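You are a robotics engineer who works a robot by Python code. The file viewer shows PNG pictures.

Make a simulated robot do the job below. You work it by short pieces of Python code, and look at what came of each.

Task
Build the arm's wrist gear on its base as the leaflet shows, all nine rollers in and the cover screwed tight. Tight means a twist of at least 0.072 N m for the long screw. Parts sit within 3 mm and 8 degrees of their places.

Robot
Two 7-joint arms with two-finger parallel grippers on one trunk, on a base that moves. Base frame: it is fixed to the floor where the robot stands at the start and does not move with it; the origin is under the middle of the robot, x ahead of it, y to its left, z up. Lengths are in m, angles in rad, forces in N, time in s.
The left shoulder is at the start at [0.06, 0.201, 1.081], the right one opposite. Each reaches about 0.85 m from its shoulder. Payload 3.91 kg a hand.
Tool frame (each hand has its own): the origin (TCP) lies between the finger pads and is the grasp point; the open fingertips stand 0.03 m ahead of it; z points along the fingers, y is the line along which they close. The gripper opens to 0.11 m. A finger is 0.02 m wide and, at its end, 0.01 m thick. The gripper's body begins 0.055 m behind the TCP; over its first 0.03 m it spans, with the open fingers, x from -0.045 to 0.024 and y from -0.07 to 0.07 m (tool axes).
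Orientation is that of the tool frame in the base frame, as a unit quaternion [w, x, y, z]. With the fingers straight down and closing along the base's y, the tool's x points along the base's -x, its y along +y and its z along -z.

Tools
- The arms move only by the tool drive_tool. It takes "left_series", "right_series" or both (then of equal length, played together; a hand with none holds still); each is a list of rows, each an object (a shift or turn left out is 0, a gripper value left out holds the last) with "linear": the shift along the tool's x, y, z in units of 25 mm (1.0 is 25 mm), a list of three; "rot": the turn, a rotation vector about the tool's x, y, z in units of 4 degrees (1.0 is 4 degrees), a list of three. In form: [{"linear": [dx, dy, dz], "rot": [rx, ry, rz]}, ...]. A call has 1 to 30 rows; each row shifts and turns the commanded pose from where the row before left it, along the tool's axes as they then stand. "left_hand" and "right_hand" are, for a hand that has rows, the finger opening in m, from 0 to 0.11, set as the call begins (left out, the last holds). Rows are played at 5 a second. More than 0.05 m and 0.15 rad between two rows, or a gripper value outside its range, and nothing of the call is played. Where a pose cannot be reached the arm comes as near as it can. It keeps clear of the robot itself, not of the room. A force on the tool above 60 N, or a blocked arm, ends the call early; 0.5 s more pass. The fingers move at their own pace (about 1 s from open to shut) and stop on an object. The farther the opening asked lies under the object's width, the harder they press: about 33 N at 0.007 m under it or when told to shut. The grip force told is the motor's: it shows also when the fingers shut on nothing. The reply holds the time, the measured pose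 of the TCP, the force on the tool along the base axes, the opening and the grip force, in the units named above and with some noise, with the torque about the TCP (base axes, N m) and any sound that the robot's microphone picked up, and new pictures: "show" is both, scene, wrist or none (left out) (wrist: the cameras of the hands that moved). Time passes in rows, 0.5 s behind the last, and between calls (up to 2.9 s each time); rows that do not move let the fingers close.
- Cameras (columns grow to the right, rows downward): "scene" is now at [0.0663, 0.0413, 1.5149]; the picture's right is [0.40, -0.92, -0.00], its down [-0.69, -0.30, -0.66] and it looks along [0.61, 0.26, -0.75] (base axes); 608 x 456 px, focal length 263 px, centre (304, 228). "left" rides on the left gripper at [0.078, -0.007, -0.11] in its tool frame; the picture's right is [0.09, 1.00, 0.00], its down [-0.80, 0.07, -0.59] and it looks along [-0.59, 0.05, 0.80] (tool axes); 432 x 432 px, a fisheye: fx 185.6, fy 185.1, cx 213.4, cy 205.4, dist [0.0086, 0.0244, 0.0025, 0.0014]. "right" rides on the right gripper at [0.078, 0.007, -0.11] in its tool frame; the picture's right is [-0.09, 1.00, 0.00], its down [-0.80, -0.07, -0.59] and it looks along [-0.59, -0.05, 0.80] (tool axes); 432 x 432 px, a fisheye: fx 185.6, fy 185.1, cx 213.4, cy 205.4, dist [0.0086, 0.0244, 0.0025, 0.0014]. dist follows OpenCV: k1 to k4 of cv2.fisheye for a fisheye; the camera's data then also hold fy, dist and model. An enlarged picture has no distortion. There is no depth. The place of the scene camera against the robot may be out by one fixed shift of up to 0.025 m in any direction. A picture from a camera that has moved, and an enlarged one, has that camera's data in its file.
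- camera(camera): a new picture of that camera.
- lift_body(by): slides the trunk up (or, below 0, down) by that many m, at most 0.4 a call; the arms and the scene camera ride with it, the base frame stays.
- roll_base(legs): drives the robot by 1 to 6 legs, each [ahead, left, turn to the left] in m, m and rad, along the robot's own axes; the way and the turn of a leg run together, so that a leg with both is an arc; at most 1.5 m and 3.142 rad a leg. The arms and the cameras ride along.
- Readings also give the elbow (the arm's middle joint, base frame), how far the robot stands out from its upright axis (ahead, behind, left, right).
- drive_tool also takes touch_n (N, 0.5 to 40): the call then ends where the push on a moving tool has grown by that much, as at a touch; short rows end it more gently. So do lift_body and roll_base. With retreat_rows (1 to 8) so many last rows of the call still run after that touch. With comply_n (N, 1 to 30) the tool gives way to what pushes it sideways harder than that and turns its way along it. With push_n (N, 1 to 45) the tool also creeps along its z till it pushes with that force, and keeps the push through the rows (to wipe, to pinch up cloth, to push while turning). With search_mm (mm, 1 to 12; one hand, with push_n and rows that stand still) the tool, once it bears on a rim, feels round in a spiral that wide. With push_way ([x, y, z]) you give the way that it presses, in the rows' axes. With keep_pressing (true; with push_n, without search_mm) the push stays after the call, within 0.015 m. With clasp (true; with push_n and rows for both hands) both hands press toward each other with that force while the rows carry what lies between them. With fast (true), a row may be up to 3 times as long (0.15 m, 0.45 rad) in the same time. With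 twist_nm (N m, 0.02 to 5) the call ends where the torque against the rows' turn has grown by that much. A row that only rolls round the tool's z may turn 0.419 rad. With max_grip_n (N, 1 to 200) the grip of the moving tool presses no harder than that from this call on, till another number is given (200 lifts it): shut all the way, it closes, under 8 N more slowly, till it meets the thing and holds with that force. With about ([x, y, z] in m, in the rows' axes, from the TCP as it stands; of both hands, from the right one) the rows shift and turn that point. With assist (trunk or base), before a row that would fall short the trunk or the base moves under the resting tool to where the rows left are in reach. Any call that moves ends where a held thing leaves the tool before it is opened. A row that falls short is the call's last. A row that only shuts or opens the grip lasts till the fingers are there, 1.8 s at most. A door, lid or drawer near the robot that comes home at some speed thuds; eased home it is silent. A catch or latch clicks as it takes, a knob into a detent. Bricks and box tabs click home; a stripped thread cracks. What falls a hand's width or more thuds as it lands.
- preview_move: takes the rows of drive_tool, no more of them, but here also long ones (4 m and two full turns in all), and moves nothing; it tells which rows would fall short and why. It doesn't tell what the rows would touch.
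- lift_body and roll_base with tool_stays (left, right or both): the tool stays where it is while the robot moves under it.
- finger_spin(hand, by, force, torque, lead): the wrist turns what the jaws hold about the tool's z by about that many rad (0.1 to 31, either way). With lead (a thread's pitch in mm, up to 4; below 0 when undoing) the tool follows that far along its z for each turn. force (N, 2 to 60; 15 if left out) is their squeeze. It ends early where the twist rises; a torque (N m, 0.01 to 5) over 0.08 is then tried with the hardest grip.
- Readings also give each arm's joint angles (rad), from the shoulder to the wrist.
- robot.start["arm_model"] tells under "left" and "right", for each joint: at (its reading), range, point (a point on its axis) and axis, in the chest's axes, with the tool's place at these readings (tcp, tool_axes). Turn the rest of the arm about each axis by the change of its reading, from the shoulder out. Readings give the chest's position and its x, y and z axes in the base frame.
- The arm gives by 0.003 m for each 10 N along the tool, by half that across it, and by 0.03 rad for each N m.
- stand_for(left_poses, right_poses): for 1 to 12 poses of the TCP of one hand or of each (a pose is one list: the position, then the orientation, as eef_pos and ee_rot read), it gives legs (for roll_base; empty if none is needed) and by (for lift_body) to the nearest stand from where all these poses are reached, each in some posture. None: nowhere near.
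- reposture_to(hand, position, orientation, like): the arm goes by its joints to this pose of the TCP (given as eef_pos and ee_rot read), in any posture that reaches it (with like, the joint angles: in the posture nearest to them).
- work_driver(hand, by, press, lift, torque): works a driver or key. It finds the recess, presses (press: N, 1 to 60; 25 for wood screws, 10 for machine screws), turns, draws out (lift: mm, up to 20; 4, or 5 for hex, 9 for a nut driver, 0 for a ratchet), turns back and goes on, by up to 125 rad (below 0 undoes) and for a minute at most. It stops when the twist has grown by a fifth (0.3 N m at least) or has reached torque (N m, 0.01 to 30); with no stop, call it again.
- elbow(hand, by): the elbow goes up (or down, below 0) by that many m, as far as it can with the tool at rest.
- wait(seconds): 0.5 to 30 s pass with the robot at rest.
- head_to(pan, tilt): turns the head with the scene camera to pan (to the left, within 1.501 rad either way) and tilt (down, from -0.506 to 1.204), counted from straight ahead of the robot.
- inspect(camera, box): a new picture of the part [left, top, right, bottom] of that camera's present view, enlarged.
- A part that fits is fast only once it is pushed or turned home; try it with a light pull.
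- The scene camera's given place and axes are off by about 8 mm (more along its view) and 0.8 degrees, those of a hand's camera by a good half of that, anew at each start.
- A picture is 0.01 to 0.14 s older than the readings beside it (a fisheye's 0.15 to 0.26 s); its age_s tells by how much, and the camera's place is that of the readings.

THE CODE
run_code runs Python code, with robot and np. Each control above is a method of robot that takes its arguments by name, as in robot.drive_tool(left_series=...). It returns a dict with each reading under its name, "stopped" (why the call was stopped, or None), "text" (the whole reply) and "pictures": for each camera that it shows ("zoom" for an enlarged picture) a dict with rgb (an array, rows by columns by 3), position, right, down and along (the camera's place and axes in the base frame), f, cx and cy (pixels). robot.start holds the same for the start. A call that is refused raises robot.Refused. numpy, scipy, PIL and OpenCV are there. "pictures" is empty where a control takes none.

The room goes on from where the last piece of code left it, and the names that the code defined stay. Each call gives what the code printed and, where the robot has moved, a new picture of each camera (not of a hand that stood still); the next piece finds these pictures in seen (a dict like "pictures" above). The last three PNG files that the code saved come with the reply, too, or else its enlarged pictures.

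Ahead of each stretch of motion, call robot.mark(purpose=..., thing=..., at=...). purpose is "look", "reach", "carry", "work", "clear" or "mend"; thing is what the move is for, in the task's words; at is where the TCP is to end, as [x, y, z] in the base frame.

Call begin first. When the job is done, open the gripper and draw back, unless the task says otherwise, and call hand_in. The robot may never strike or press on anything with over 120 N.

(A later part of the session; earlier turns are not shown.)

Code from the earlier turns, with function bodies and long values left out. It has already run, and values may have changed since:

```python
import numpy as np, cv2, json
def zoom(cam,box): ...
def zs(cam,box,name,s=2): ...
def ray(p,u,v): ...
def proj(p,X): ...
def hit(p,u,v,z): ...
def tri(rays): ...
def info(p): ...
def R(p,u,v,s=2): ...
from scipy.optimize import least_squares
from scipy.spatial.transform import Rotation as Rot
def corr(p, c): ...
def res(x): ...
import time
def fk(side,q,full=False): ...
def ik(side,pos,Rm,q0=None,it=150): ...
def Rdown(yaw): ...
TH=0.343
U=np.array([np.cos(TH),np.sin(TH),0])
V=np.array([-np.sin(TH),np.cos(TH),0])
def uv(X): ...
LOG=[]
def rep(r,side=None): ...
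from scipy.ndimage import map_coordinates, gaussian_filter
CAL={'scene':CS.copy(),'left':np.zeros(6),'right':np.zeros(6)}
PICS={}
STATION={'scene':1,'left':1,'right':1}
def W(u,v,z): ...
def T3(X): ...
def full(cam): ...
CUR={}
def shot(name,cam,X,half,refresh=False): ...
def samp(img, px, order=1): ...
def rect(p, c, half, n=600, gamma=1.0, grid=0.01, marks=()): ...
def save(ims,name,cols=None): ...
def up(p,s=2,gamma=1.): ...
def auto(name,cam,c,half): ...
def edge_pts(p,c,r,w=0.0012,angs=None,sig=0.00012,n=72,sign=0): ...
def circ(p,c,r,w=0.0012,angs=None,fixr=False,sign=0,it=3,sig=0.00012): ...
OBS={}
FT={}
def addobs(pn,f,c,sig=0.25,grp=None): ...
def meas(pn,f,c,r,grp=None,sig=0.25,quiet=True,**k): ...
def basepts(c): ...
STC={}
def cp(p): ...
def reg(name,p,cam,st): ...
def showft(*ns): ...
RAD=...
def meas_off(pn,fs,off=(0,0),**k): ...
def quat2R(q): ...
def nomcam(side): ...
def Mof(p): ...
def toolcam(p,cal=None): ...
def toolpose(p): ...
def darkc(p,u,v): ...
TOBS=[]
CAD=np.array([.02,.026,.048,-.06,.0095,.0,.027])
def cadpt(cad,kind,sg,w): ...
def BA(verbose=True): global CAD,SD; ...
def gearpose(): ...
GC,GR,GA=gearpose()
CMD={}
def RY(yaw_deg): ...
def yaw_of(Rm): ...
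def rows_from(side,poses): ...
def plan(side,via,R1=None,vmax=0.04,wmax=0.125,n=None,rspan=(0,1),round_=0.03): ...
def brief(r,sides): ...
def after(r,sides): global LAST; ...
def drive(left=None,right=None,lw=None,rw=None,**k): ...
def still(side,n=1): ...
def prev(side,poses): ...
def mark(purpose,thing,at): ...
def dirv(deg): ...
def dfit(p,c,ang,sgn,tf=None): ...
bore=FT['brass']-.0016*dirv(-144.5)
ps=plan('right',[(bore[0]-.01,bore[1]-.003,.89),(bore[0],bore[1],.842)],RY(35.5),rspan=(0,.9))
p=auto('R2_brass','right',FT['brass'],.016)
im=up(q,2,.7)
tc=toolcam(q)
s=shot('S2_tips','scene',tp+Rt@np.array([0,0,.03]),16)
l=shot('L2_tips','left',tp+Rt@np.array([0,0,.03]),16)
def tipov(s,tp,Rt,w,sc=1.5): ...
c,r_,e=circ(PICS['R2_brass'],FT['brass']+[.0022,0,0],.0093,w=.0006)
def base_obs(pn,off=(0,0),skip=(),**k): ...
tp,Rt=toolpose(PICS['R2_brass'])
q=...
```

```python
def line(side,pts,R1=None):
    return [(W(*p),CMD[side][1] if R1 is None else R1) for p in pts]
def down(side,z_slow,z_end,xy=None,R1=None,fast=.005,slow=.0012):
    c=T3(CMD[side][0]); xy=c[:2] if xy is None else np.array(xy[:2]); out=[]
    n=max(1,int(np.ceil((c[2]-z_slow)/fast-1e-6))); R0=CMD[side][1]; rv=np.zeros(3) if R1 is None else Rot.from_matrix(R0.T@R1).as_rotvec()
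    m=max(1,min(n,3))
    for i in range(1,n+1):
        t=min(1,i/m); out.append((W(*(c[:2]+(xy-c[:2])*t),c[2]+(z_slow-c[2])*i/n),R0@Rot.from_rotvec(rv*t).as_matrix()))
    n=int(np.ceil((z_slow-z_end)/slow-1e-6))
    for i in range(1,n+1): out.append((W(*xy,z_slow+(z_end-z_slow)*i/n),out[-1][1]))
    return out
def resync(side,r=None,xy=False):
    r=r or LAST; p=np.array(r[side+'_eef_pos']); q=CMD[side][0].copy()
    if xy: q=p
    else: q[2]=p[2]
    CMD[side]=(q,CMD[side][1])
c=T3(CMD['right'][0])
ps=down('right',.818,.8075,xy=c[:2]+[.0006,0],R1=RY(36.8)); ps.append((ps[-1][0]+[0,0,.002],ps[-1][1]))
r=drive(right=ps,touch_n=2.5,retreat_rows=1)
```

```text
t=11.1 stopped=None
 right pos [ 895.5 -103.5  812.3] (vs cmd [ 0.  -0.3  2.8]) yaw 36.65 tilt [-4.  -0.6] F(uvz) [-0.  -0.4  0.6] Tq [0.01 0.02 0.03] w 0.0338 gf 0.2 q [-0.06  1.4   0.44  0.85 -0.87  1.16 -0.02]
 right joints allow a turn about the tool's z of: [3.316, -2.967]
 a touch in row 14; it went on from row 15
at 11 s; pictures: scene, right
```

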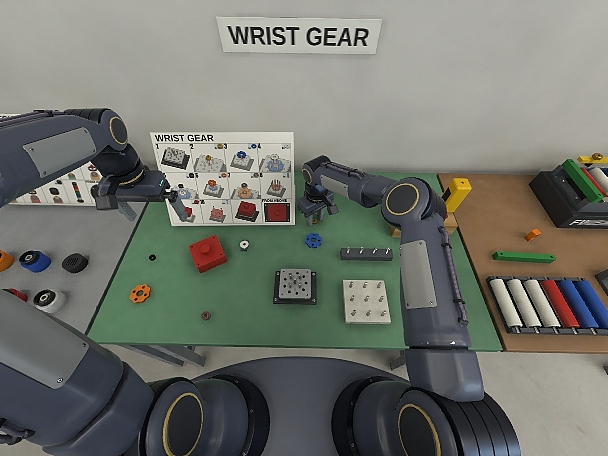

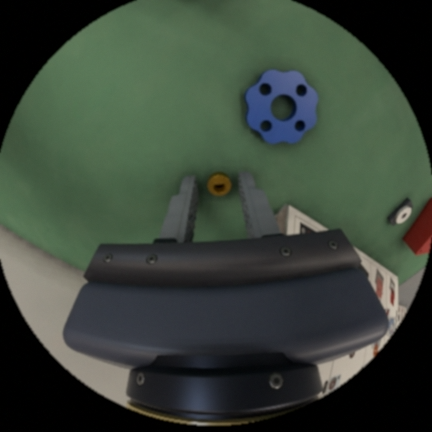

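```python
resync('right')
p=auto('R3_brass','right',FT['brass'],.016); auto('R3_blue','right',FT['blue'],.032); auto('R3_washer','right',FT['washer'],.02)
def find_off(pn,fs,rng=.004):
    """coarse offset by matching dark discs of the features"""
    p=PICS[pn]; pc=cp(p); g=p['rgb'].astype(float); best=None
    a=np.linspace(0,2*np.pi,24,endpoint=False); ring=np.c_[np.cos(a),np.sin(a),0*a]
    I=np.concatenate([FT[f]+ring*(RAD[f]-.0006) for f in fs]); O=np.concatenate([FT[f]+ring*(RAD[f]+.0006) for f in fs])
    gs=np.dstack([gaussian_filter(g[...,k],1) for k in range(3)])
    offs=np.array([(i,j,0) for i in np.arange(-rng,rng+1e-9,.0004) for j in np.arange(-rng,rng+1e-9,.0004)])
    def S(P): P=P[None]+offs[:,None]; return samp(gs,proj(pc,P[...,:1]*U+P[...,1:2]*V+P[...,2:]*np.array([0,0,1.])))
    sc=np.sqrt(np.linalg.norm(S(O)-S(I),axis=2)).mean(1); return offs[sc.argmax()][:2]
def obs_auto(pn,fs,**k): meas_off(pn,fs,find_off(pn,fs),**k)
BL=['blue']+['blue%d'%k for k in range(4)]; OR=['orange']+['orange%d'%k for k in range(4)]
obs_auto('R3_blue',BL); obs_auto('R3_washer',['washer'],sign=1,sig=.4); obs_auto('R3_brass',['brass'],w=.0006,sig=1.)
BA(); showft('h0','blue','brass')
tp,Rt=toolpose(PICS['R3_brass']); print('tool',T3(tp)*1e3,yaw_of(Rt),T3(Rt[:,2])*1e3); print('cam in tool',Rt.T@(W(*FT['brass'])-tp)*1e3)
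print(dfit(PICS['R3_brass'],FT['brass'],-143.5,1))
s=shot('S3_tips','scene',tp+Rt@np.array([0,0,.02]),16)
save([up(PICS['R3_brass'],1.6),tipov(s,tp,Rt,.0338)],'a.png')
```

```text
rms 0.45 worst [(('S1_Rtip-1', 'f', -1), array([-0.2, -4. ])), (('S2_tips', 'f', -1), array([-1.4,  2.4])), (('S2_tips', 'n', -1), array([-2. ,  2.1])), (('S2_tips', 'n', 1), array([-1.5,  1.9]))]
scene [  3.03 -23.89  -5.2   -5.33  -0.06 -11.02] +- [0.99 1.59 2.09 1.7  1.61 1.61]
left [-0.44  0.66  0.42  0.29 -4.22  5.46] +- [0.07 1.22 1.63 1.47 0.7  0.34]
right [-3.57  0.98  1.65  4.74 -1.29 -1.46] +- [0.06 1.22 1.63 1.41 0.64 0.33]
CAD [ 23.28  25.2   45.92 -67.77   9.6    0.62  25.65] +- [0.23 0.05 0.09 2.02 0.09 0.14 2.05]
('left', 1) [ 0.86  0.97  0.35  0.6   0.48 -3.72]
('right', 1) [-0.54 -1.44 -0.1   0.36  1.63  1.7 ]
('right', 2) [ 0.9  -1.21  0.51  0.85 -2.07  0.75]
('right', 3) [-1.23  0.48 -0.28  0.56 -0.81 -0.51]
('scene', 1) [-0.11 -0.52  0.05 -0.69  0.12 -0.21]
('scene', 2) [ 0.12  0.43 -0.09  0.55 -0.14 -0.22]
h0 [653.07 -77.29 820.09] +- [0.53 0.49 2.1 ]
blue [ 816.64 -100.22  792.27] +- [0.54 0.52 2.11]
brass [ 894.5  -103.97  792.08] +- [0.6  0.54 2.12]
tool [ 896.20117862 -104.2059507   812.36885262] 36.715517346771854 [-7.24895464e-01  2.64500310e-01 -9.99999702e+02]
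cam in tool [ 1.21152535  1.19654928 20.28643018]
(np.float64(-142.7685046952281), np.float64(0.0031631449653448987))
at 11 s; pictures: a.png
```

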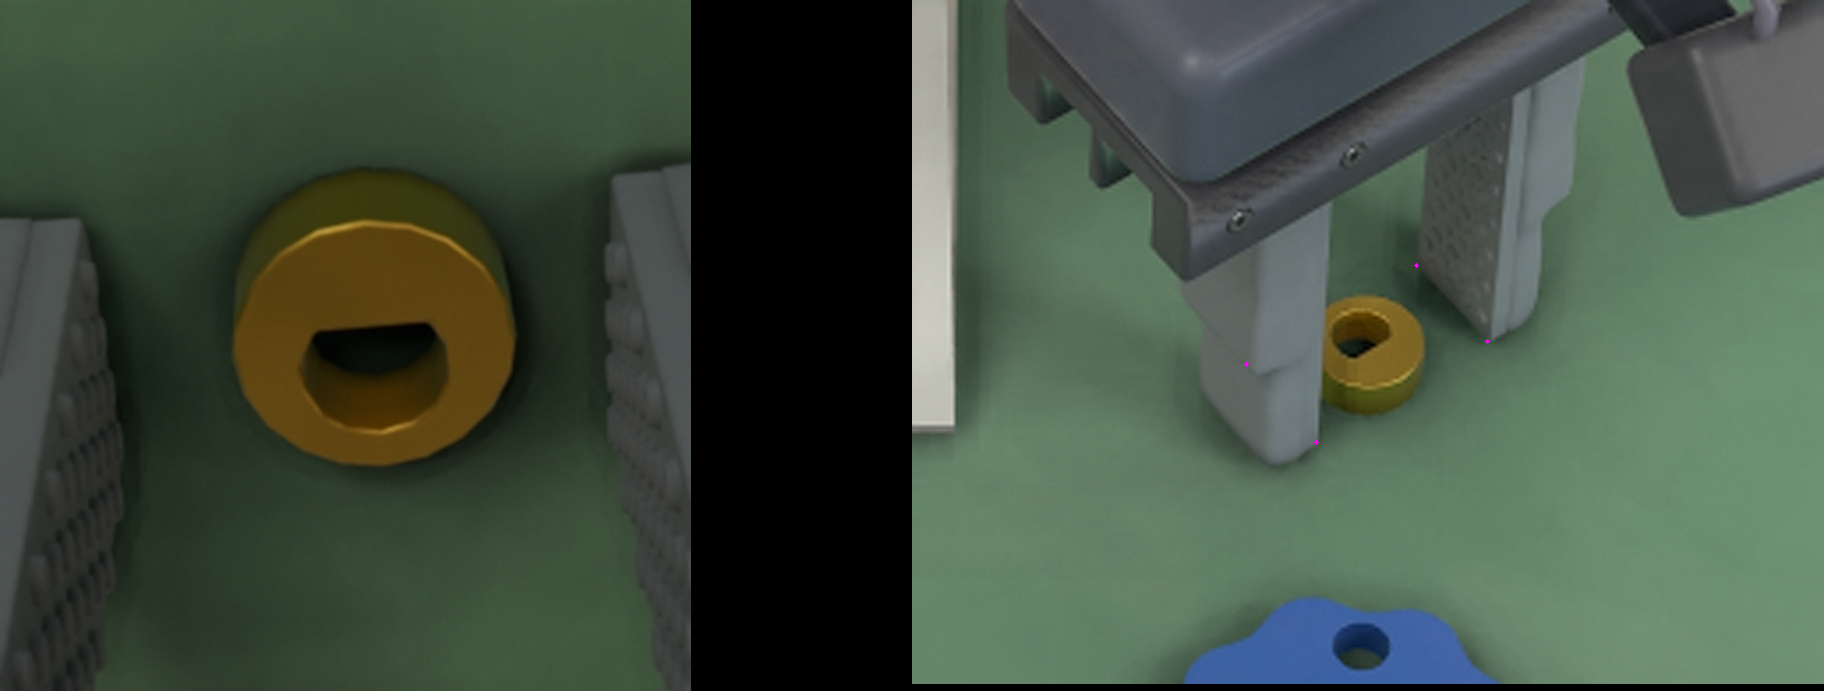

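```python
r=drive(right=still('right',1),rw=0.0,max_grip_n=15)
assert 0.013<r['right_grip_width']<0.02
GC,GR,GA=gearpose(); c=T3(CMD['right'][0])
mark('carry','brass cam',(GC[0],GC[1],.8825))
ps=plan('right',[(c[0],c[1],.87),(GC[0]+.04,GC[1]-.01,.905),(GC[0],GC[1],.905),(GC[0],GC[1],.8835)],RY(89.5),vmax=.035,rspan=(.08,.85)); prev('right',ps)
r=drive(right=ps+[ps[-1]]*2)
```

```text
t=12.6 stopped=None
 right pos [ 895.6 -104.1  812.8] (vs cmd [ 0.2 -0.8  0.5]) yaw 36.55 tilt [ 0.6 -4. ] F(uvz) [ 0.7  0.1 -1.3] Tq [ 0.03  0.02 -0.01] w 0.0187 gf 13.3 q [-0.06  1.4   0.44  0.85 -0.87  1.16 -0.02]
 right joints allow a turn about the tool's z of: [3.316, -2.967]
13 every row is in reach
t=15.7 stopped=None
 right pos [651.8 -47.2 883. ] (vs cmd [-1.3 -0.9 -0.5]) yaw 89.57 tilt [-1.  -5.6] F(uvz) [-0.   0.2  0.1] Tq [-0.04 -0.02  0.02] w 0.0187 gf 12.3 q [-0.13  0.98  0.58  1.85 -1.04  0.96 -0.16]
 right joints allow a turn about the tool's z of: [4.887, -2.967]
at 16 s; pictures: scene, right
```

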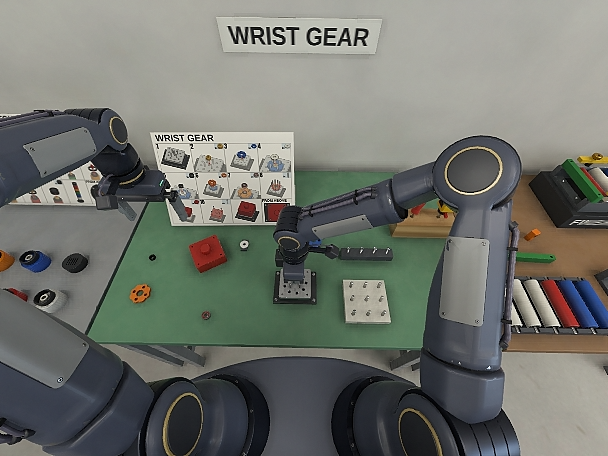

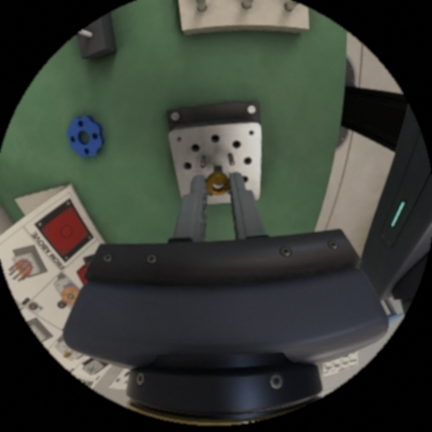

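```python
st=STATION['right']; print(st)
p=shot('R5_base','right',W(*GC),50); tp,Rt=toolpose(p)
q=shot('R5_cam','right',tp+Rt@np.array([0,0,.026]),22)
l=shot('L5_cam','left',W(GC[0],GC[1],.853),10); auto('L5_base','left',GC,.045); auto('R5_blue','right',FT['blue'],.032)
save([up(p),up(q)],'a.png'); save([up(l),up(PICS['L5_base'])],'b.png')
```

```text
5
at 16 s; pictures: a.png, b.png
```

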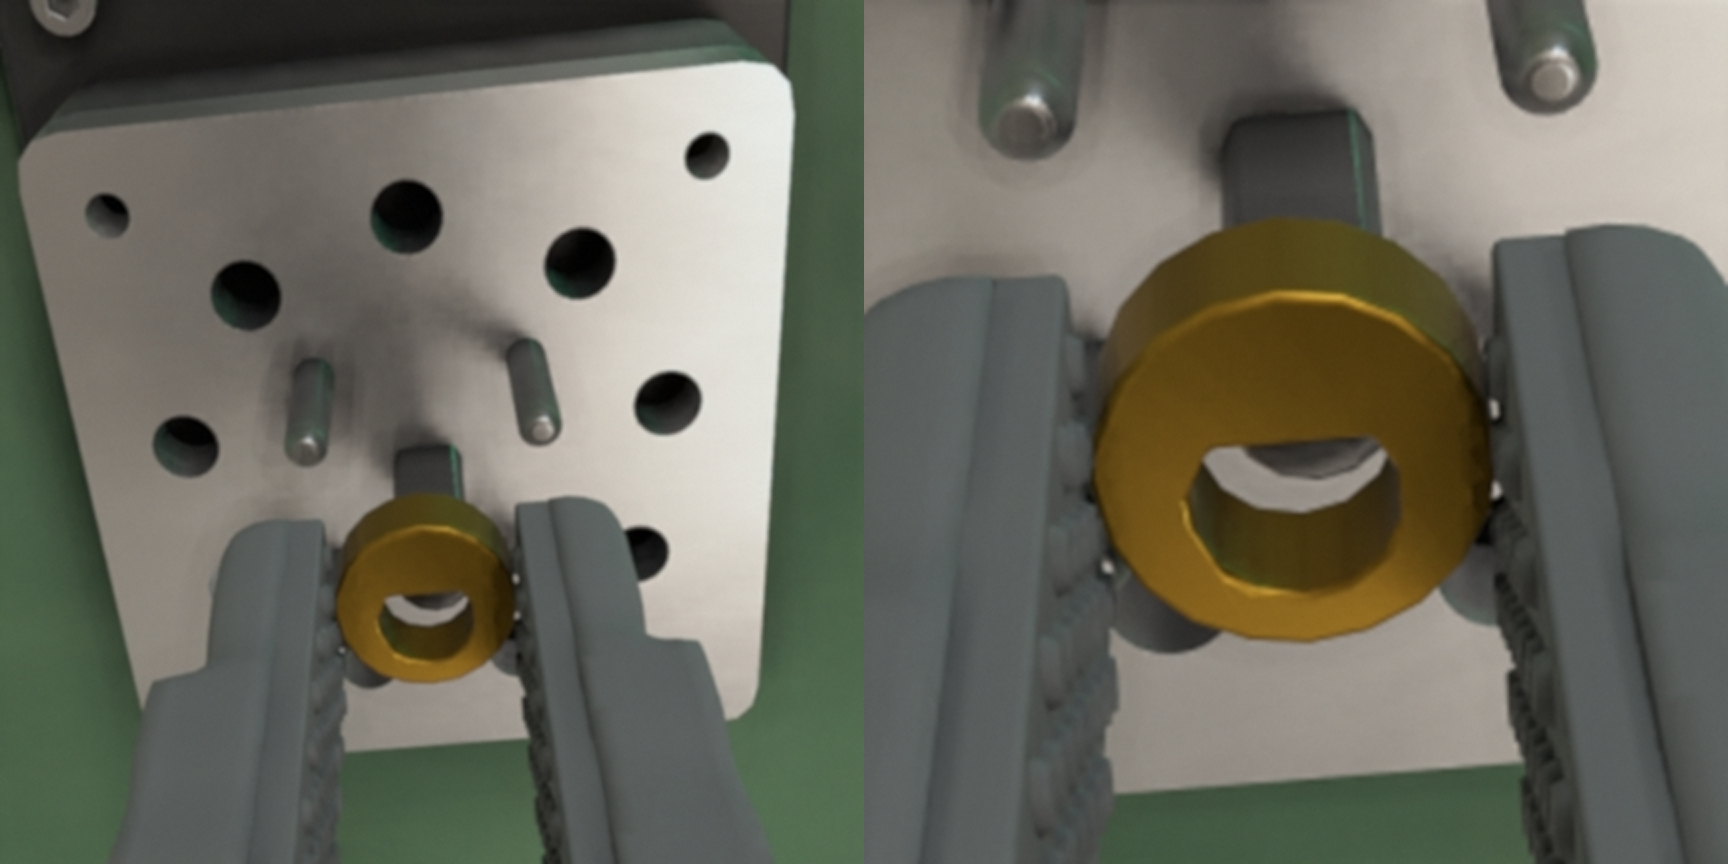

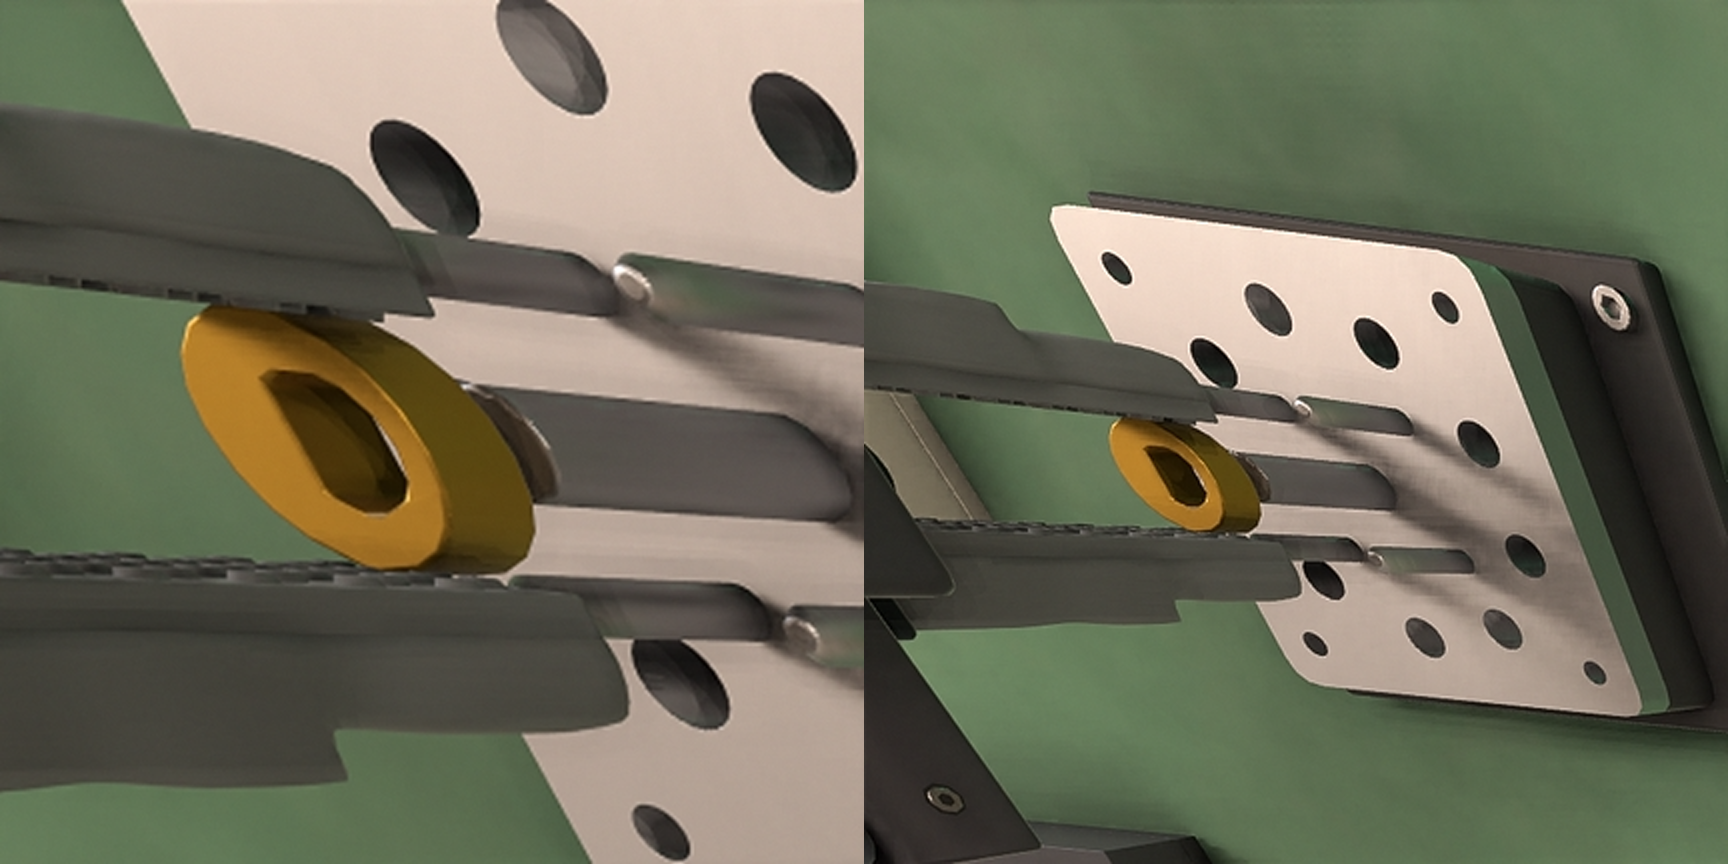

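```python
obs_auto('R5_base',['h0','h1','h2','h7','h8','c1','c2'],sign=1); obs_auto('R5_blue',BL,sig=.4)
obs_auto('L5_base',['h2','h3','h4','h5','h6','h7','c0','c1','c2','c3'],sign=1)
t0=time.time(); BA(); print(time.time()-t0); GC,GR,GA=gearpose(); print(GC*1e3,GR,GA)
tp,Rt=toolpose(PICS['R5_cam']); print('tool',T3(tp)*1e3,yaw_of(Rt),T3(Rt[:,2])*1e3)
def stereo(pns,c,r,**k):
    c=np.array(c,float)
    for it in range(3):
        rays=[]; out=[]
        for pn in pns:
            c2,r2,e=circ(PICS[pn],c,r,**k); o=cp(PICS[pn])['position']; d=W(*c2)-o; rays.append((o,d/np.linalg.norm(d))); out.append((pn,(c2*1e3).round(2),round(r2*2e3,2),round(e,3)))
        X,e=tri(rays); c=T3(X)
    print(out,np.round(e,5)); return c
c0=T3(tp+Rt@np.array([.0012,0,.0203])); print(c0*1e3)
cc=stereo(['R5_cam','L5_cam'],c0,.0093,w=.0009); print('cam centre',cc*1e3,'in tool',Rt.T@(W(*cc)-tp)*1e3)
for pn in('R5_cam','L5_cam'): print(dfit(PICS[pn],cc,-90,1))
b=cc-.0016*dirv(-90); print('bore - shaft',(b-GC)*1e3)
save([rect(PICS[n],cc,.014,700,marks=[(*cc[:2],.0093),(*b[:2],.00485),(*GC[:2],.0043)],grid=.005) for n in('R5_cam','L5_cam')],'a.png')
```

```text
rms 0.43 worst [(('S1_Rtip-1', 'f', -1), array([-0.2, -4. ])), (('S2_tips', 'f', -1), array([-1.4,  2.4])), (('S2_tips', 'n', -1), array([-2.1,  2.1])), (('S2_tips', 'n', 1), array([-1.5,  1.9]))]
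scene [ 3.050e+00 -2.384e+01 -5.090e+00 -5.550e+00 -2.000e-02 -1.102e+01] +- [0.96 1.54 2.03 1.63 1.59 1.57]
left [-0.46  0.72  0.44  0.64 -4.05  5.39] +- [0.07 1.21 1.63 1.26 0.68 0.33]
right [-3.55  1.03  1.68  5.05 -1.43 -1.43] +- [0.06 1.21 1.63 1.25 0.62 0.32]
CAD [ 23.24  25.2   45.92 -67.78   9.59   0.61  25.63] +- [0.22 0.05 0.09 2.02 0.09 0.14 2.04]
('left', 5) [ 0.31  0.9   0.5   0.14  0.62 -2.82]
('right', 3) [-1.17  0.22 -0.34  0.62 -0.63 -0.48]
('right', 5) [ 0.1   0.19 -0.4  -0.04 -0.87  0.91]
1.3277976512908936
[652.93687095 -46.36250263 820.04697598] 0.03096765062645186 -0.08898735248647663
tool [653.74362844 -48.65014673 883.3349275 ] 89.55084675498415 [-8.70475037e-01 -3.75451657e+00 -9.99992573e+02]
[653.71655472 -49.92631808 863.03959174]
[('R5_cam', array([653.69, -49.96, 862.67]), np.float64(18.6), np.float64(0.075)), ('L5_cam', array([653.53, -49.95, 862.67]), np.float64(18.36), np.float64(0.049))] [8.e-05 8.e-05]
cam centre [653.60988641 -49.95684646 862.6723948 ] in tool [ 1.22998196  0.10611685 20.66740168]
(np.float64(-84.02141476067203), np.float64(0.0031402504854283896))
(np.float64(-87.82854120758408), np.float64(0.0032077145068826513))
bore - shaft [ 0.67301546 -1.99434383 42.62541883]
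at 16 s; pictures: a.png
```

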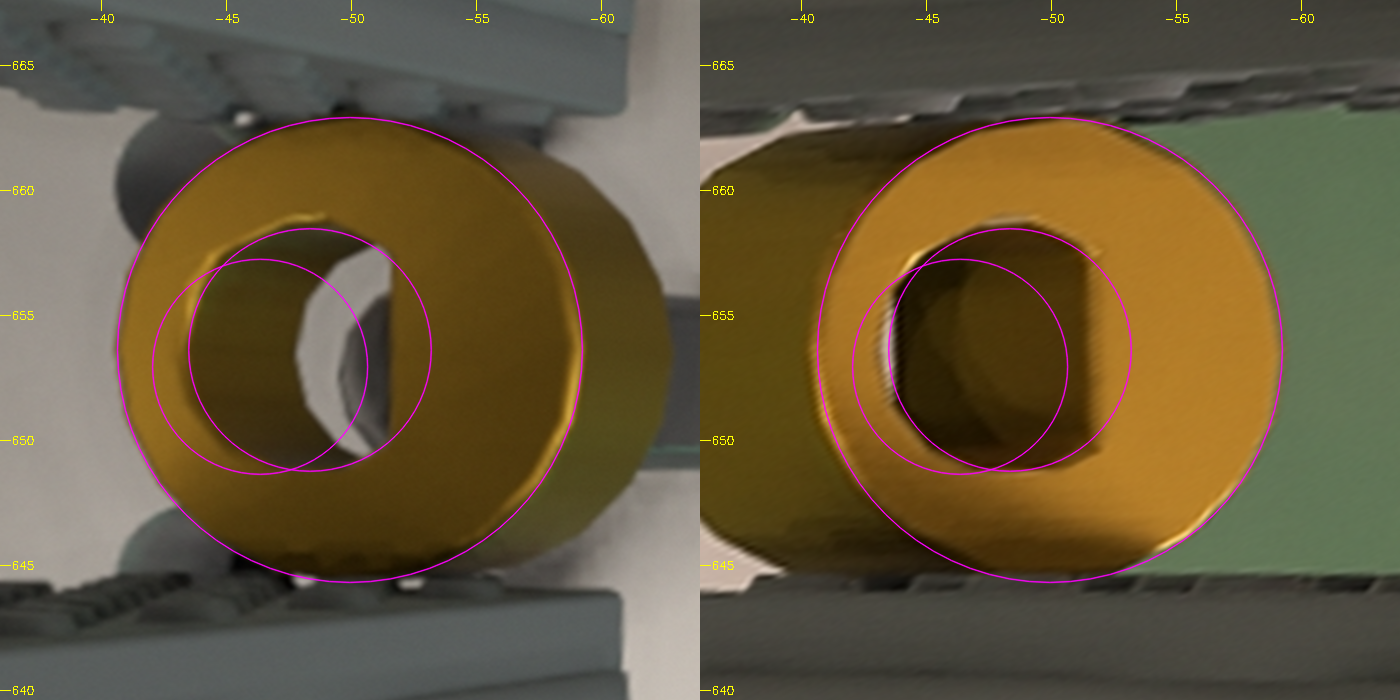

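```python
def nudge(side,du,dv,dz,dyaw=0,n=2,hold=2):
    p,Rm=CMD[side]; out=[(p+W(du,dv,dz)*i/n,Rot.from_euler('z',np.radians(dyaw)*i/n).as_matrix()@Rm) for i in range(1,n+1)]
    return out+[out[-1]]*hold
def locate(cam,st=None):
    """solve one station's pose against the fixed map"""
    st=STATION[cam] if st is None else st
    ks=[k for k in OBS if PICS[k[0]]['cam']==cam and PICS[k[0]]['st']==st]
    base={k[0]:corr(PICS[k[0]],CAL[cam]) for k in ks}
    def f(x):
        q={n:corr(p,x*1e-3) for n,p in base.items()}
        r=np.concatenate([(proj(q[k[0]],W(*FT[k[1]]))-OBS[k][0])/OBS[k][1] for k in ks])
        return np.r_[r,x[:3]/1.2,x[3:]/2.5]
    s=least_squares(f,np.zeros(6),loss='soft_l1',f_scale=2); STC[(cam,st)]=s.x*1e-3
    print(cam,st,'n',len(ks),'rms',np.sqrt(np.mean(s.fun[:-6]**2)).round(2),s.x.round(2))
def nm(cam,n): return '%s%d_%s'%(cam[0].upper(),STATION[cam],n)
def see_base(cam,fs,half=None,**k):
    n=nm(cam,'base')
    if half: shot(n,cam,W(*GC),half)
    else: auto(n,cam,GC,.045)
    obs_auto(n,fs,sign=1,**k); locate(cam); return n
def tool_now(cam):
    if cam not in CUR: CUR[cam]=full(cam)
    return toolpose(dict(CUR[cam],st=STATION[cam]))
r=drive(right=nudge('right',-.00085,.00195,-.004,.2))
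see_base('right',['h0','h1','h2','h7','h8','c1','c2'],50); see_base('left',['h2','h3','h4','h5','h6','h7','c0','c1','c2','c3'])
tp,Rt=tool_now('right'); print('tool',T3(tp)*1e3,yaw_of(Rt),T3(Rt[:,2])*1e3)
a=nm('right','cam'); b_=nm('left','cam')
shot(a,'right',tp+Rt@np.array([0,0,.026]),22); shot(b_,'left',W(GC[0],GC[1],.853),10)
cc=stereo([a,b_],T3(tp+Rt@np.array([.0012,0,.0206])),.0093,w=.0009); print('cam centre',cc*1e3,'in tool',Rt.T@(W(*cc)-tp)*1e3)
b=cc-.0016*dirv(-90); print('bore - shaft',(b-GC)*1e3)
save([rect(PICS[n],cc,.014,700,marks=[(*cc[:2],.0093),(*b[:2],.00485),(*GC[:2],.0043)],grid=.005) for n in(a,b_)],'a.png')
```

```text
t=16.6 stopped=None
 right pos [653.  -45.8 879.4] (vs cmd [ 0.8 -1.4 -0.1]) yaw 89.57 tilt [-1.  -5.6] F(uvz) [ 0.3 -0.1  0.6] Tq [-0.01 -0.01  0.03] w 0.0187 gf 12.6 q [-0.14  1.    0.58  1.85 -1.04  0.95 -0.16]
 right joints allow a turn about the tool's z of: [4.887, -2.967]
right 6 n 7 rms 0.17 [-1.49 -0.18  0.66  0.2  -1.84  1.61]
left 6 n 10 rms 0.19 [ 0.42  0.77  0.55  0.35  0.22 -3.  ]
tool [653.5528316  -47.00813992 879.11080966] 89.50301347191231 [  -1.08146221   -3.03489356 -999.99480992]
[('R6_cam', array([653.48, -48.35, 858.53]), np.float64(18.6), np.float64(0.076)), ('L6_cam', array([653.18, -48.34, 858.53]), np.float64(18.46), np.float64(0.061))] [0.00015 0.00015]
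cam centre [653.33246817 -48.34904323 858.53132662] in tool [ 1.28011018  0.18701066 20.58368404]
bore - shaft [ 0.39559721 -0.38654059 38.48435064]
at 17 s; pictures: scene, right, a.png
```

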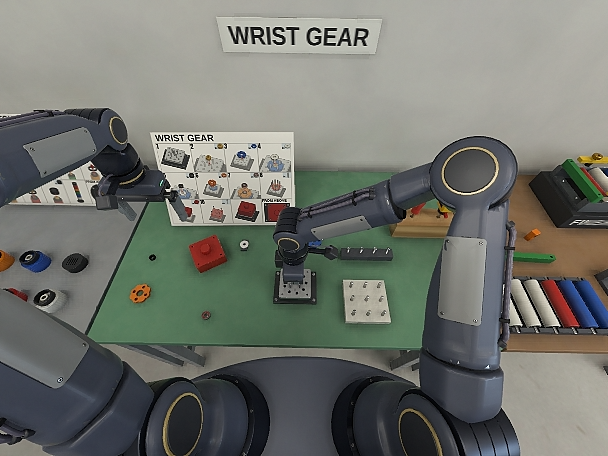

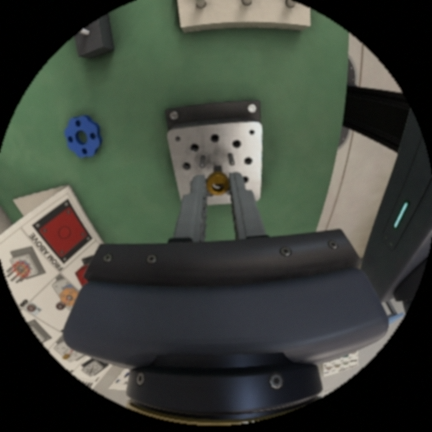

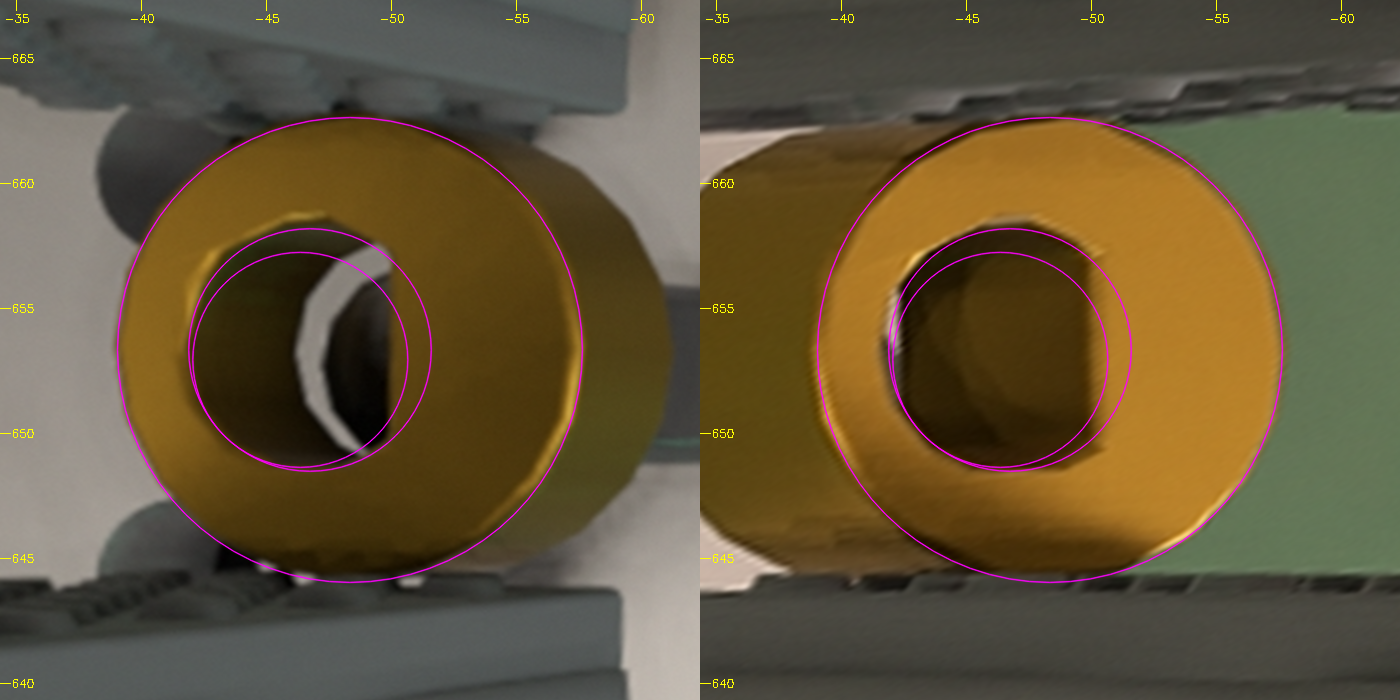

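```python
def sink(side,du,dv,steps,dyaw=0):
    """lateral fix in the first row, then down by the listed (mm, step mm) stretches"""
    p,Rm=CMD[side]; Rm=Rot.from_euler('z',np.radians(dyaw)).as_matrix()@Rm; p=p+W(du,dv,0); out=[]
    for d,s in steps:
        n=int(np.ceil(d/s-1e-6))
        for i in range(n): p=p-np.array([0,0,d/n*1e-3]); out.append((p,Rm))
    return out
mark('carry','brass cam',(GC[0],GC[1],.848))
r=drive(right=sink('right',-.00065,.00035,[(.3,.3),(5,1.0),(23,2.3),(3,1.)],.3),touch_n=3)
```

```text
t=19.6 stopped=stopped in row 12 (right hand): the force on the tool changed by as much as was asked; the commanded pose now lies on the row's line, as far along as the tool got
 right pos [651.2 -45.5 864.5] (vs cmd [-0.4 -1.5 16.3]) yaw 90.04 tilt [-3.7 -5.1] F(uvz) [ 0.5 -1.2 -0.9] Tq [-0.09  0.01 -0.01] w 0.0187 gf 12.5 q [-0.15  1.02  0.55  1.85 -1.07  0.92 -0.14]
 right joints allow a turn about the tool's z of: [4.887, -2.967]
 stopped in row 12 (right hand): the force on the tool changed by as much as was asked; the commanded pose now lies on the row's line, as far along as the tool got
at 20 s; pictures: scene, right
```

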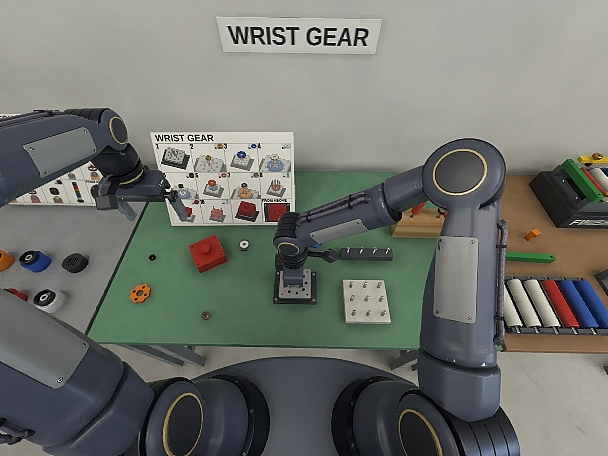

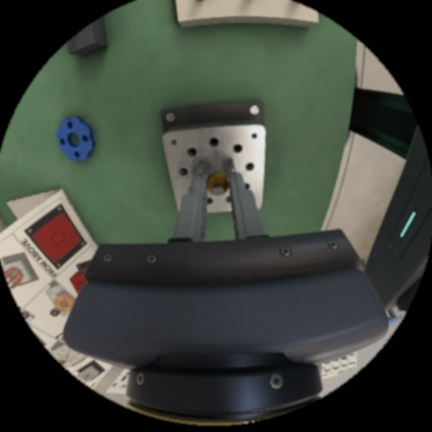

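```python
resync('right')
see_base('right',['h0','h1','h2','h7','h8','c1','c2'],54); see_base('left',['h3','h4','h5','h6','c0','c1','c2','c3'])
tp,Rt=tool_now('right'); print('tool',T3(tp)*1e3,yaw_of(Rt),T3(Rt[:,2])*1e3)
a=nm('right','cam'); b_=nm('left','cam')
shot(a,'right',tp+Rt@np.array([0,0,.026]),26); shot(b_,'left',W(GC[0],GC[1],.84),11)
cc=stereo([a,b_],T3(tp+Rt@np.array([.0012,0,.0206])),.0093,w=.0009); print('cam centre',cc*1e3,'in tool',Rt.T@(W(*cc)-tp)*1e3)
b=cc-.0016*dirv(-90); print('bore - shaft',(b-GC)*1e3)
save([up(PICS[a]),up(PICS[b_])],'a.png')
```

```text
right 7 n 7 rms 0.13 [-0.73 -0.64 -0.96  0.61 -1.02  0.75]
left 7 n 8 rms 0.22 [ 0.47  0.96  0.4   0.42  0.41 -2.85]
tool [652.64489861 -46.42480245 864.42167772] 90.02609491788081 [  -2.20348121   -4.69019128 -999.9865733 ]
[('R7_cam', array([652.59, -47.83, 843.95]), np.float64(18.63), np.float64(0.064)), ('L7_cam', array([652.58, -47.83, 843.95]), np.float64(18.33), np.float64(0.112))] [0. 0.]
cam centre [652.58389695 -47.82867125 843.95476924] in tool [1.30785186e+00 1.64982201e-02 2.04733525e+01]
bore - shaft [-0.352974    0.13383139 23.90779326]
at 20 s; pictures: a.png
```

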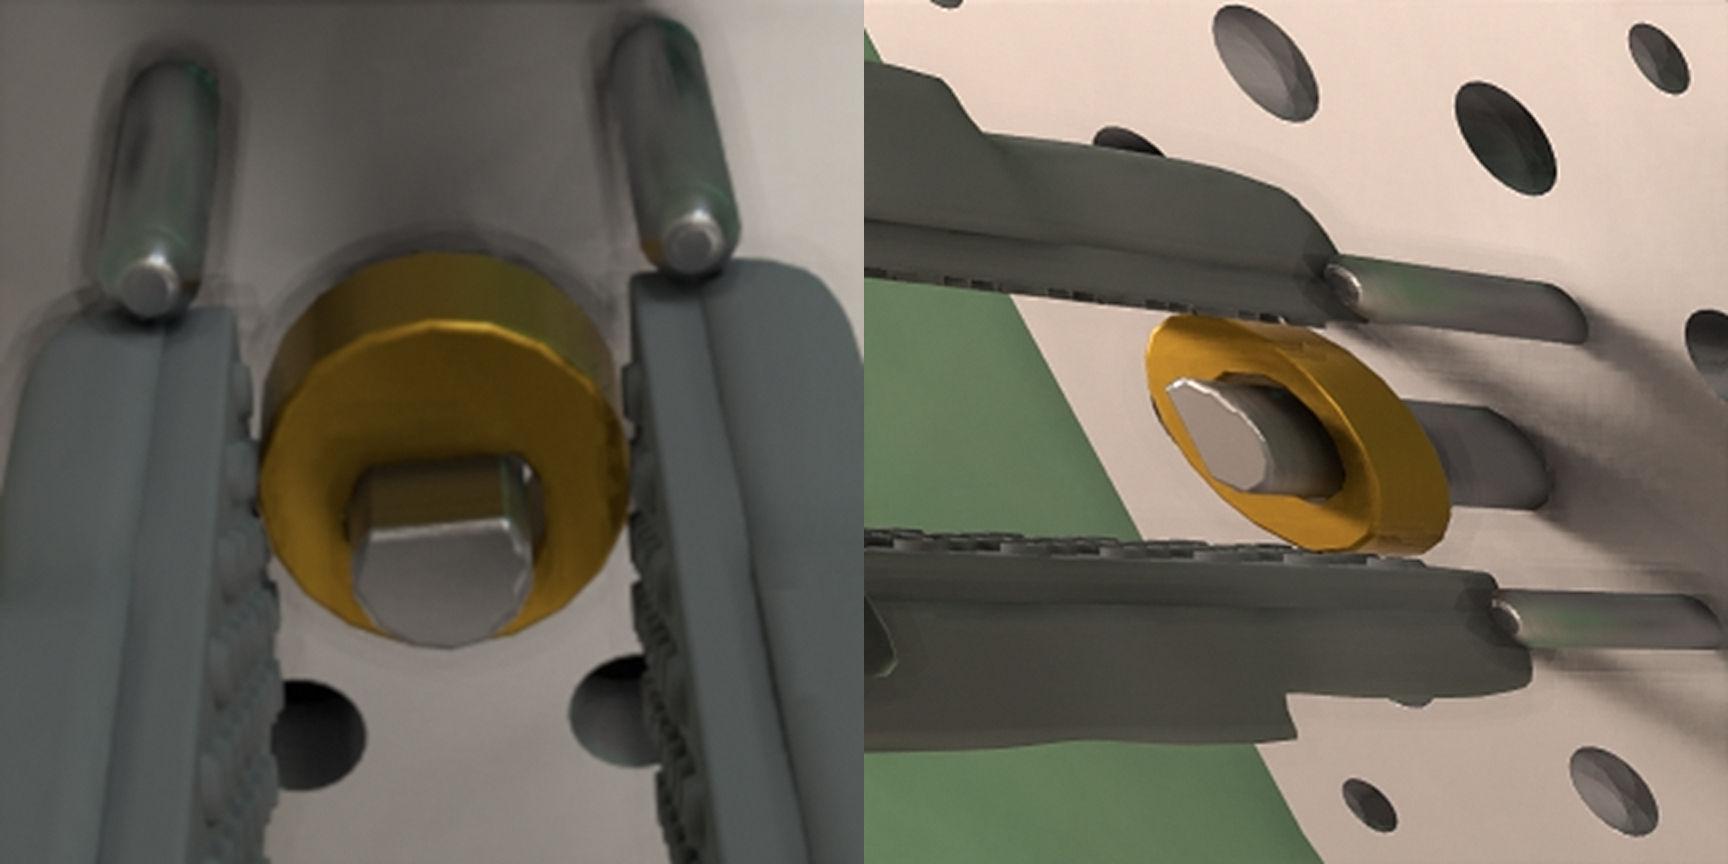

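```python
c=T3(CMD['right'][0])
mark('clear','brass cam',(c[0],c[1],.89))
r=drive(right=still('right',1),rw=0.025)
r=drive(right=plan('right',[(c[0],c[1],.888)],vmax=.012))
def disc_angle(n):
    z=np.array([complex(*(FT[n+'%d'%k]-FT[n])[:2]) for k in range(4)]); return np.degrees(np.angle((z**4).mean()))/4,np.abs(z).mean()
print(disc_angle('blue'),disc_angle('orange'))
B=FT['blue']; yb=disc_angle('blue')[0]+45
mark('reach','blue disc',(B[0],B[1],.8125))
ps=plan('right',[(c[0]+.02,c[1]-.005,.90),(B[0]-.001,B[1]+.001,.87),(B[0]-.001,B[1]+.001,.828)],RY(yb),vmax=.035,rspan=(0,.8))
r=drive(right=ps+[ps[-1]]*2,rw=0.068)
auto(nm('right','blue'),'right',B,.034); obs_auto(nm('right','blue'),BL); auto(nm('right','washer'),'right',FT['washer'],.02); obs_auto(nm('right','washer'),['washer'],sign=1,sig=.4); locate('right')
tp,Rt=tool_now('right'); print('tool',T3(tp)*1e3,yaw_of(Rt),T3(Rt[:,2])*1e3,'disc',B*1e3)
s=shot(nm('scene','gear'),'scene',W(*GC),16); l=shot(nm('left','gear'),'left',W(*GC)+[0,0,.01],14)
save([up(s,1.5),up(l,1.6)],'a.png')
```

```text
t=20.3 stopped=None
 right pos [651.5 -44.8 864.3] (vs cmd [-0.2 -0.8 -0.2]) yaw 89.98 tilt [-2.8  0.5] F(uvz) [ 1.2 -1.9  0.1] Tq [-0.04 -0.02 -0.03] w 0.0254 gf 0.3 q [-0.14  1.02  0.55  1.85 -1.07  0.91 -0.14]
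 right joints allow a turn about the tool's z of: [4.887, -2.967]
t=21.1 stopped=None
 right pos [650.2 -43.7 887.6] (vs cmd [-1.5  0.3 -0.4]) yaw 89.98 tilt [-3.9  2.1] F(uvz) [-0.3  0.9 -0.9] Tq [ 0.02  0.03 -0.01] w 0.0253 gf 0.1 q [-0.14  0.98  0.58  1.85 -1.02  0.96 -0.17]
 right joints allow a turn about the tool's z of: [4.887, -2.967]
(np.float64(-7.370030576134669), np.float64(0.018498843760167645)) (np.float64(-12.927351825234288), np.float64(0.018501551184381473))
t=23.9 stopped=None
 right pos [814.4 -98.5 826.7] (vs cmd [-1.   0.7 -1.3]) yaw 37.48 tilt [ 0.3 -2. ] F(uvz) [-0.7  0.6  0.6] Tq [-0.02 -0.   -0.02] w 0.0680 gf 0.1 q [-0.06  1.18  0.38  1.31 -0.88  0.98  0.2 ]
 right joints allow a turn about the tool's z of: [3.84, -3.316]
right 10 n 6 rms 0.18 [ 0.69  0.77  0.88 -0.32 -0.45  1.74]
tool [ 815.10423461 -100.05243697  828.30293174] 37.51297295256139 [-4.73924412e-01 -2.38398349e+00 -9.99997046e+02] disc [ 816.41077652 -100.27325627  792.18741332]
at 24 s; pictures: scene, right, a.png
```

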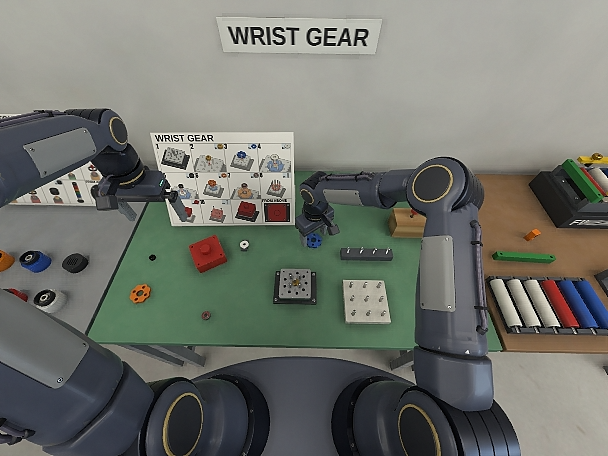

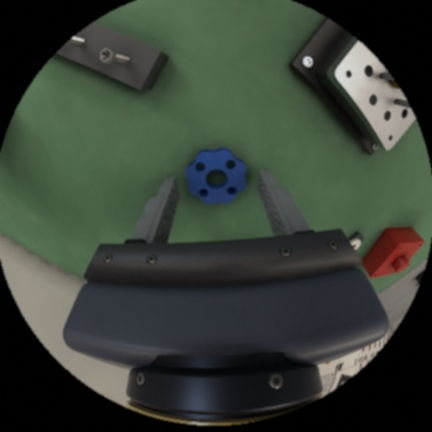

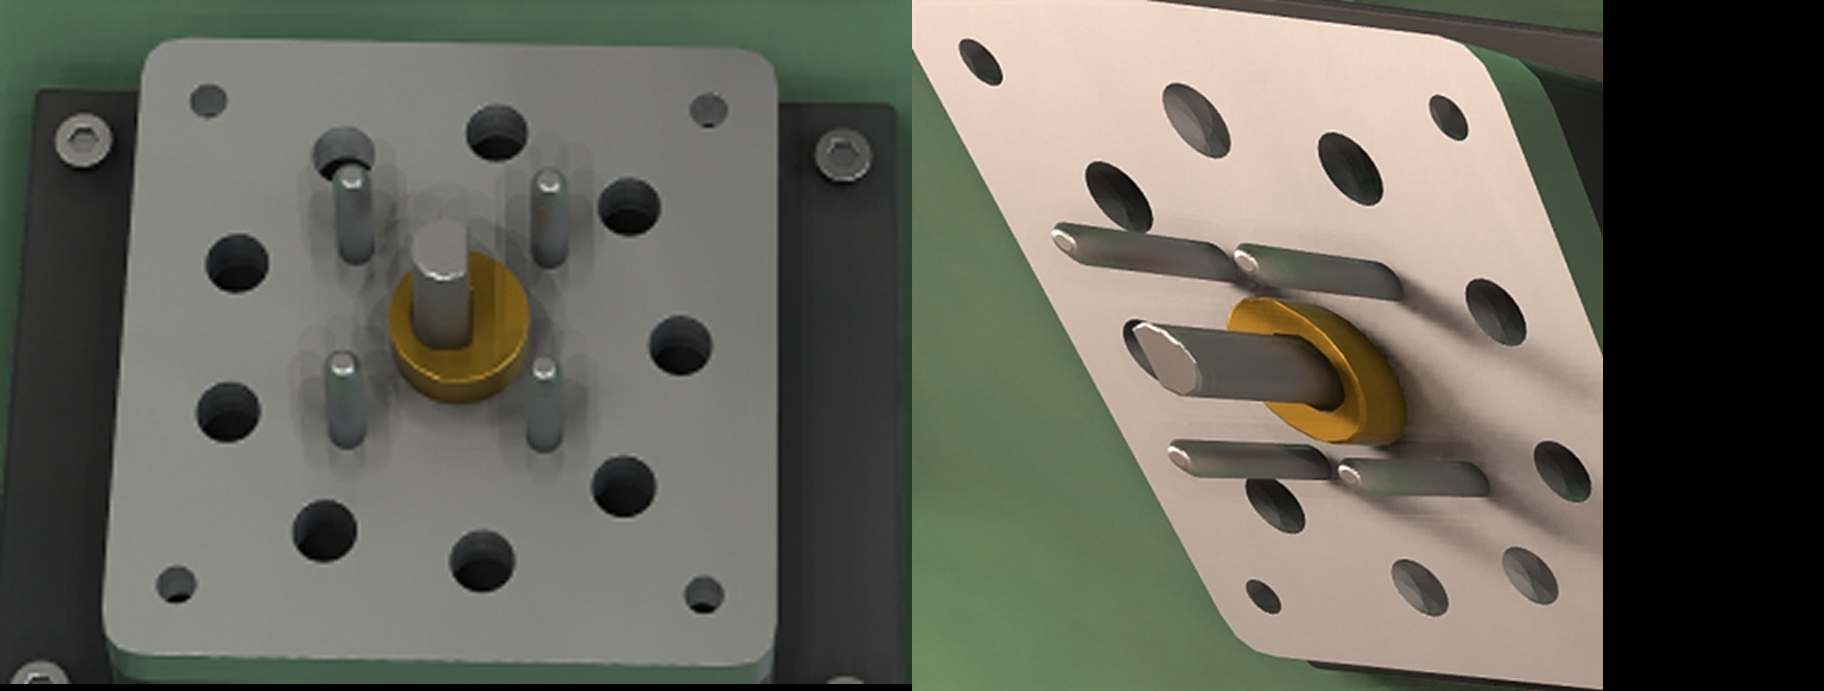

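```python
ALLH=['h%d'%i for i in range(9)]+['c%d'%i for i in range(4)]
sn=see_base('scene',[f for f in ALLH if f!='h3'],20); ln=see_base('left',['h2','h3','h4','h5','h6','h7','c0','c1','c2','c3'])
cb=stereo([nm('scene','gear'),nm('left','gear')],GC+[0,-.0016,.0073],.0093,w=.0009); print('brass seated',(cb-GC)*1e3)
d=B[:2]-T3(tp)[:2]; c=T3(CMD['right'][0])
r=drive(right=plan('right',[(c[0]+d[0],c[1]+d[1],c[2]-(T3(tp)[2]-.8125))],vmax=.006))
r=drive(right=still('right',1),rw=0.0,max_grip_n=15)
assert 0.048<r['right_grip_width']<0.058
c=T3(CMD['right'][0])
OFFG=np.array([.001,-.002])  # true - commanded near the gear
tx=cb[:2]-OFFG
mark('carry','blue disc',(tx[0],tx[1],.85))
ps=plan('right',[(c[0],c[1],.87),(tx[0]+.04,tx[1]-.01,.90),(tx[0],tx[1],.90),(tx[0],tx[1],.8735)],RY(90),vmax=.035,rspan=(.08,.8)); prev('right',ps)
r=drive(right=ps+[ps[-1]]*2)
```

```text
scene 10 n 12 rms 0.24 [-0.16 -0.44  0.51 -0.55  0.16 -0.51]
left 10 n 10 rms 0.18 [ 0.47  0.93  0.43  0.4   0.34 -2.89]
[('S10_gear', array([653.11, -47.74, 827.57]), np.float64(18.76), np.float64(0.06)), ('L10_gear', array([653.32, -47.85, 827.57]), np.float64(18.68), np.float64(0.058))] [0.00011 0.00011]
brass seated [ 0.28838503 -1.41271409  7.52223363]
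t=25.0 stopped=None
 right pos [ 816.2 -101.9  811.2] (vs cmd [-0.6 -2.4 -1. ]) yaw 37.48 tilt [ 0.3 -2. ] F(uvz) [-0.5  0.3  0. ] Tq [-0.01  0.01  0.02] w 0.0680 gf 0.0 q [-0.06  1.22  0.36  1.3  -0.88  0.96  0.19]
 right joints allow a turn about the tool's z of: [3.84, -3.316]
t=26.4 stopped=None
 right pos [ 816.3 -101.   811.2] (vs cmd [-0.4 -1.5 -1. ]) yaw 37.58 tilt [ 3.2 -7.6] F(uvz) [ 0.1  0.8 -0.7] Tq [-0.03 -0.02  0.  ] w 0.0528 gf 12.7 q [-0.06  1.22  0.36  1.3  -0.89  0.96  0.2 ]
 right joints allow a turn about the tool's z of: [3.84, -3.316]
13 every row is in reach
t=29.5 stopped=None
 right pos [651.7 -47.3 872. ] (vs cmd [-0.5 -1.6 -1.5]) yaw 89.88 tilt [0. 0.] F(uvz) [-0.2  0.6 -0.4] Tq [0.   0.   0.02] w 0.0527 gf 12.7 q [-0.14  1.    0.56  1.86 -1.05  0.92 -0.16]
 right joints allow a turn about the tool's z of: [4.887, -2.967]
at 30 s; pictures: scene, right, 154_zoom.png, 155_zoom.png
```

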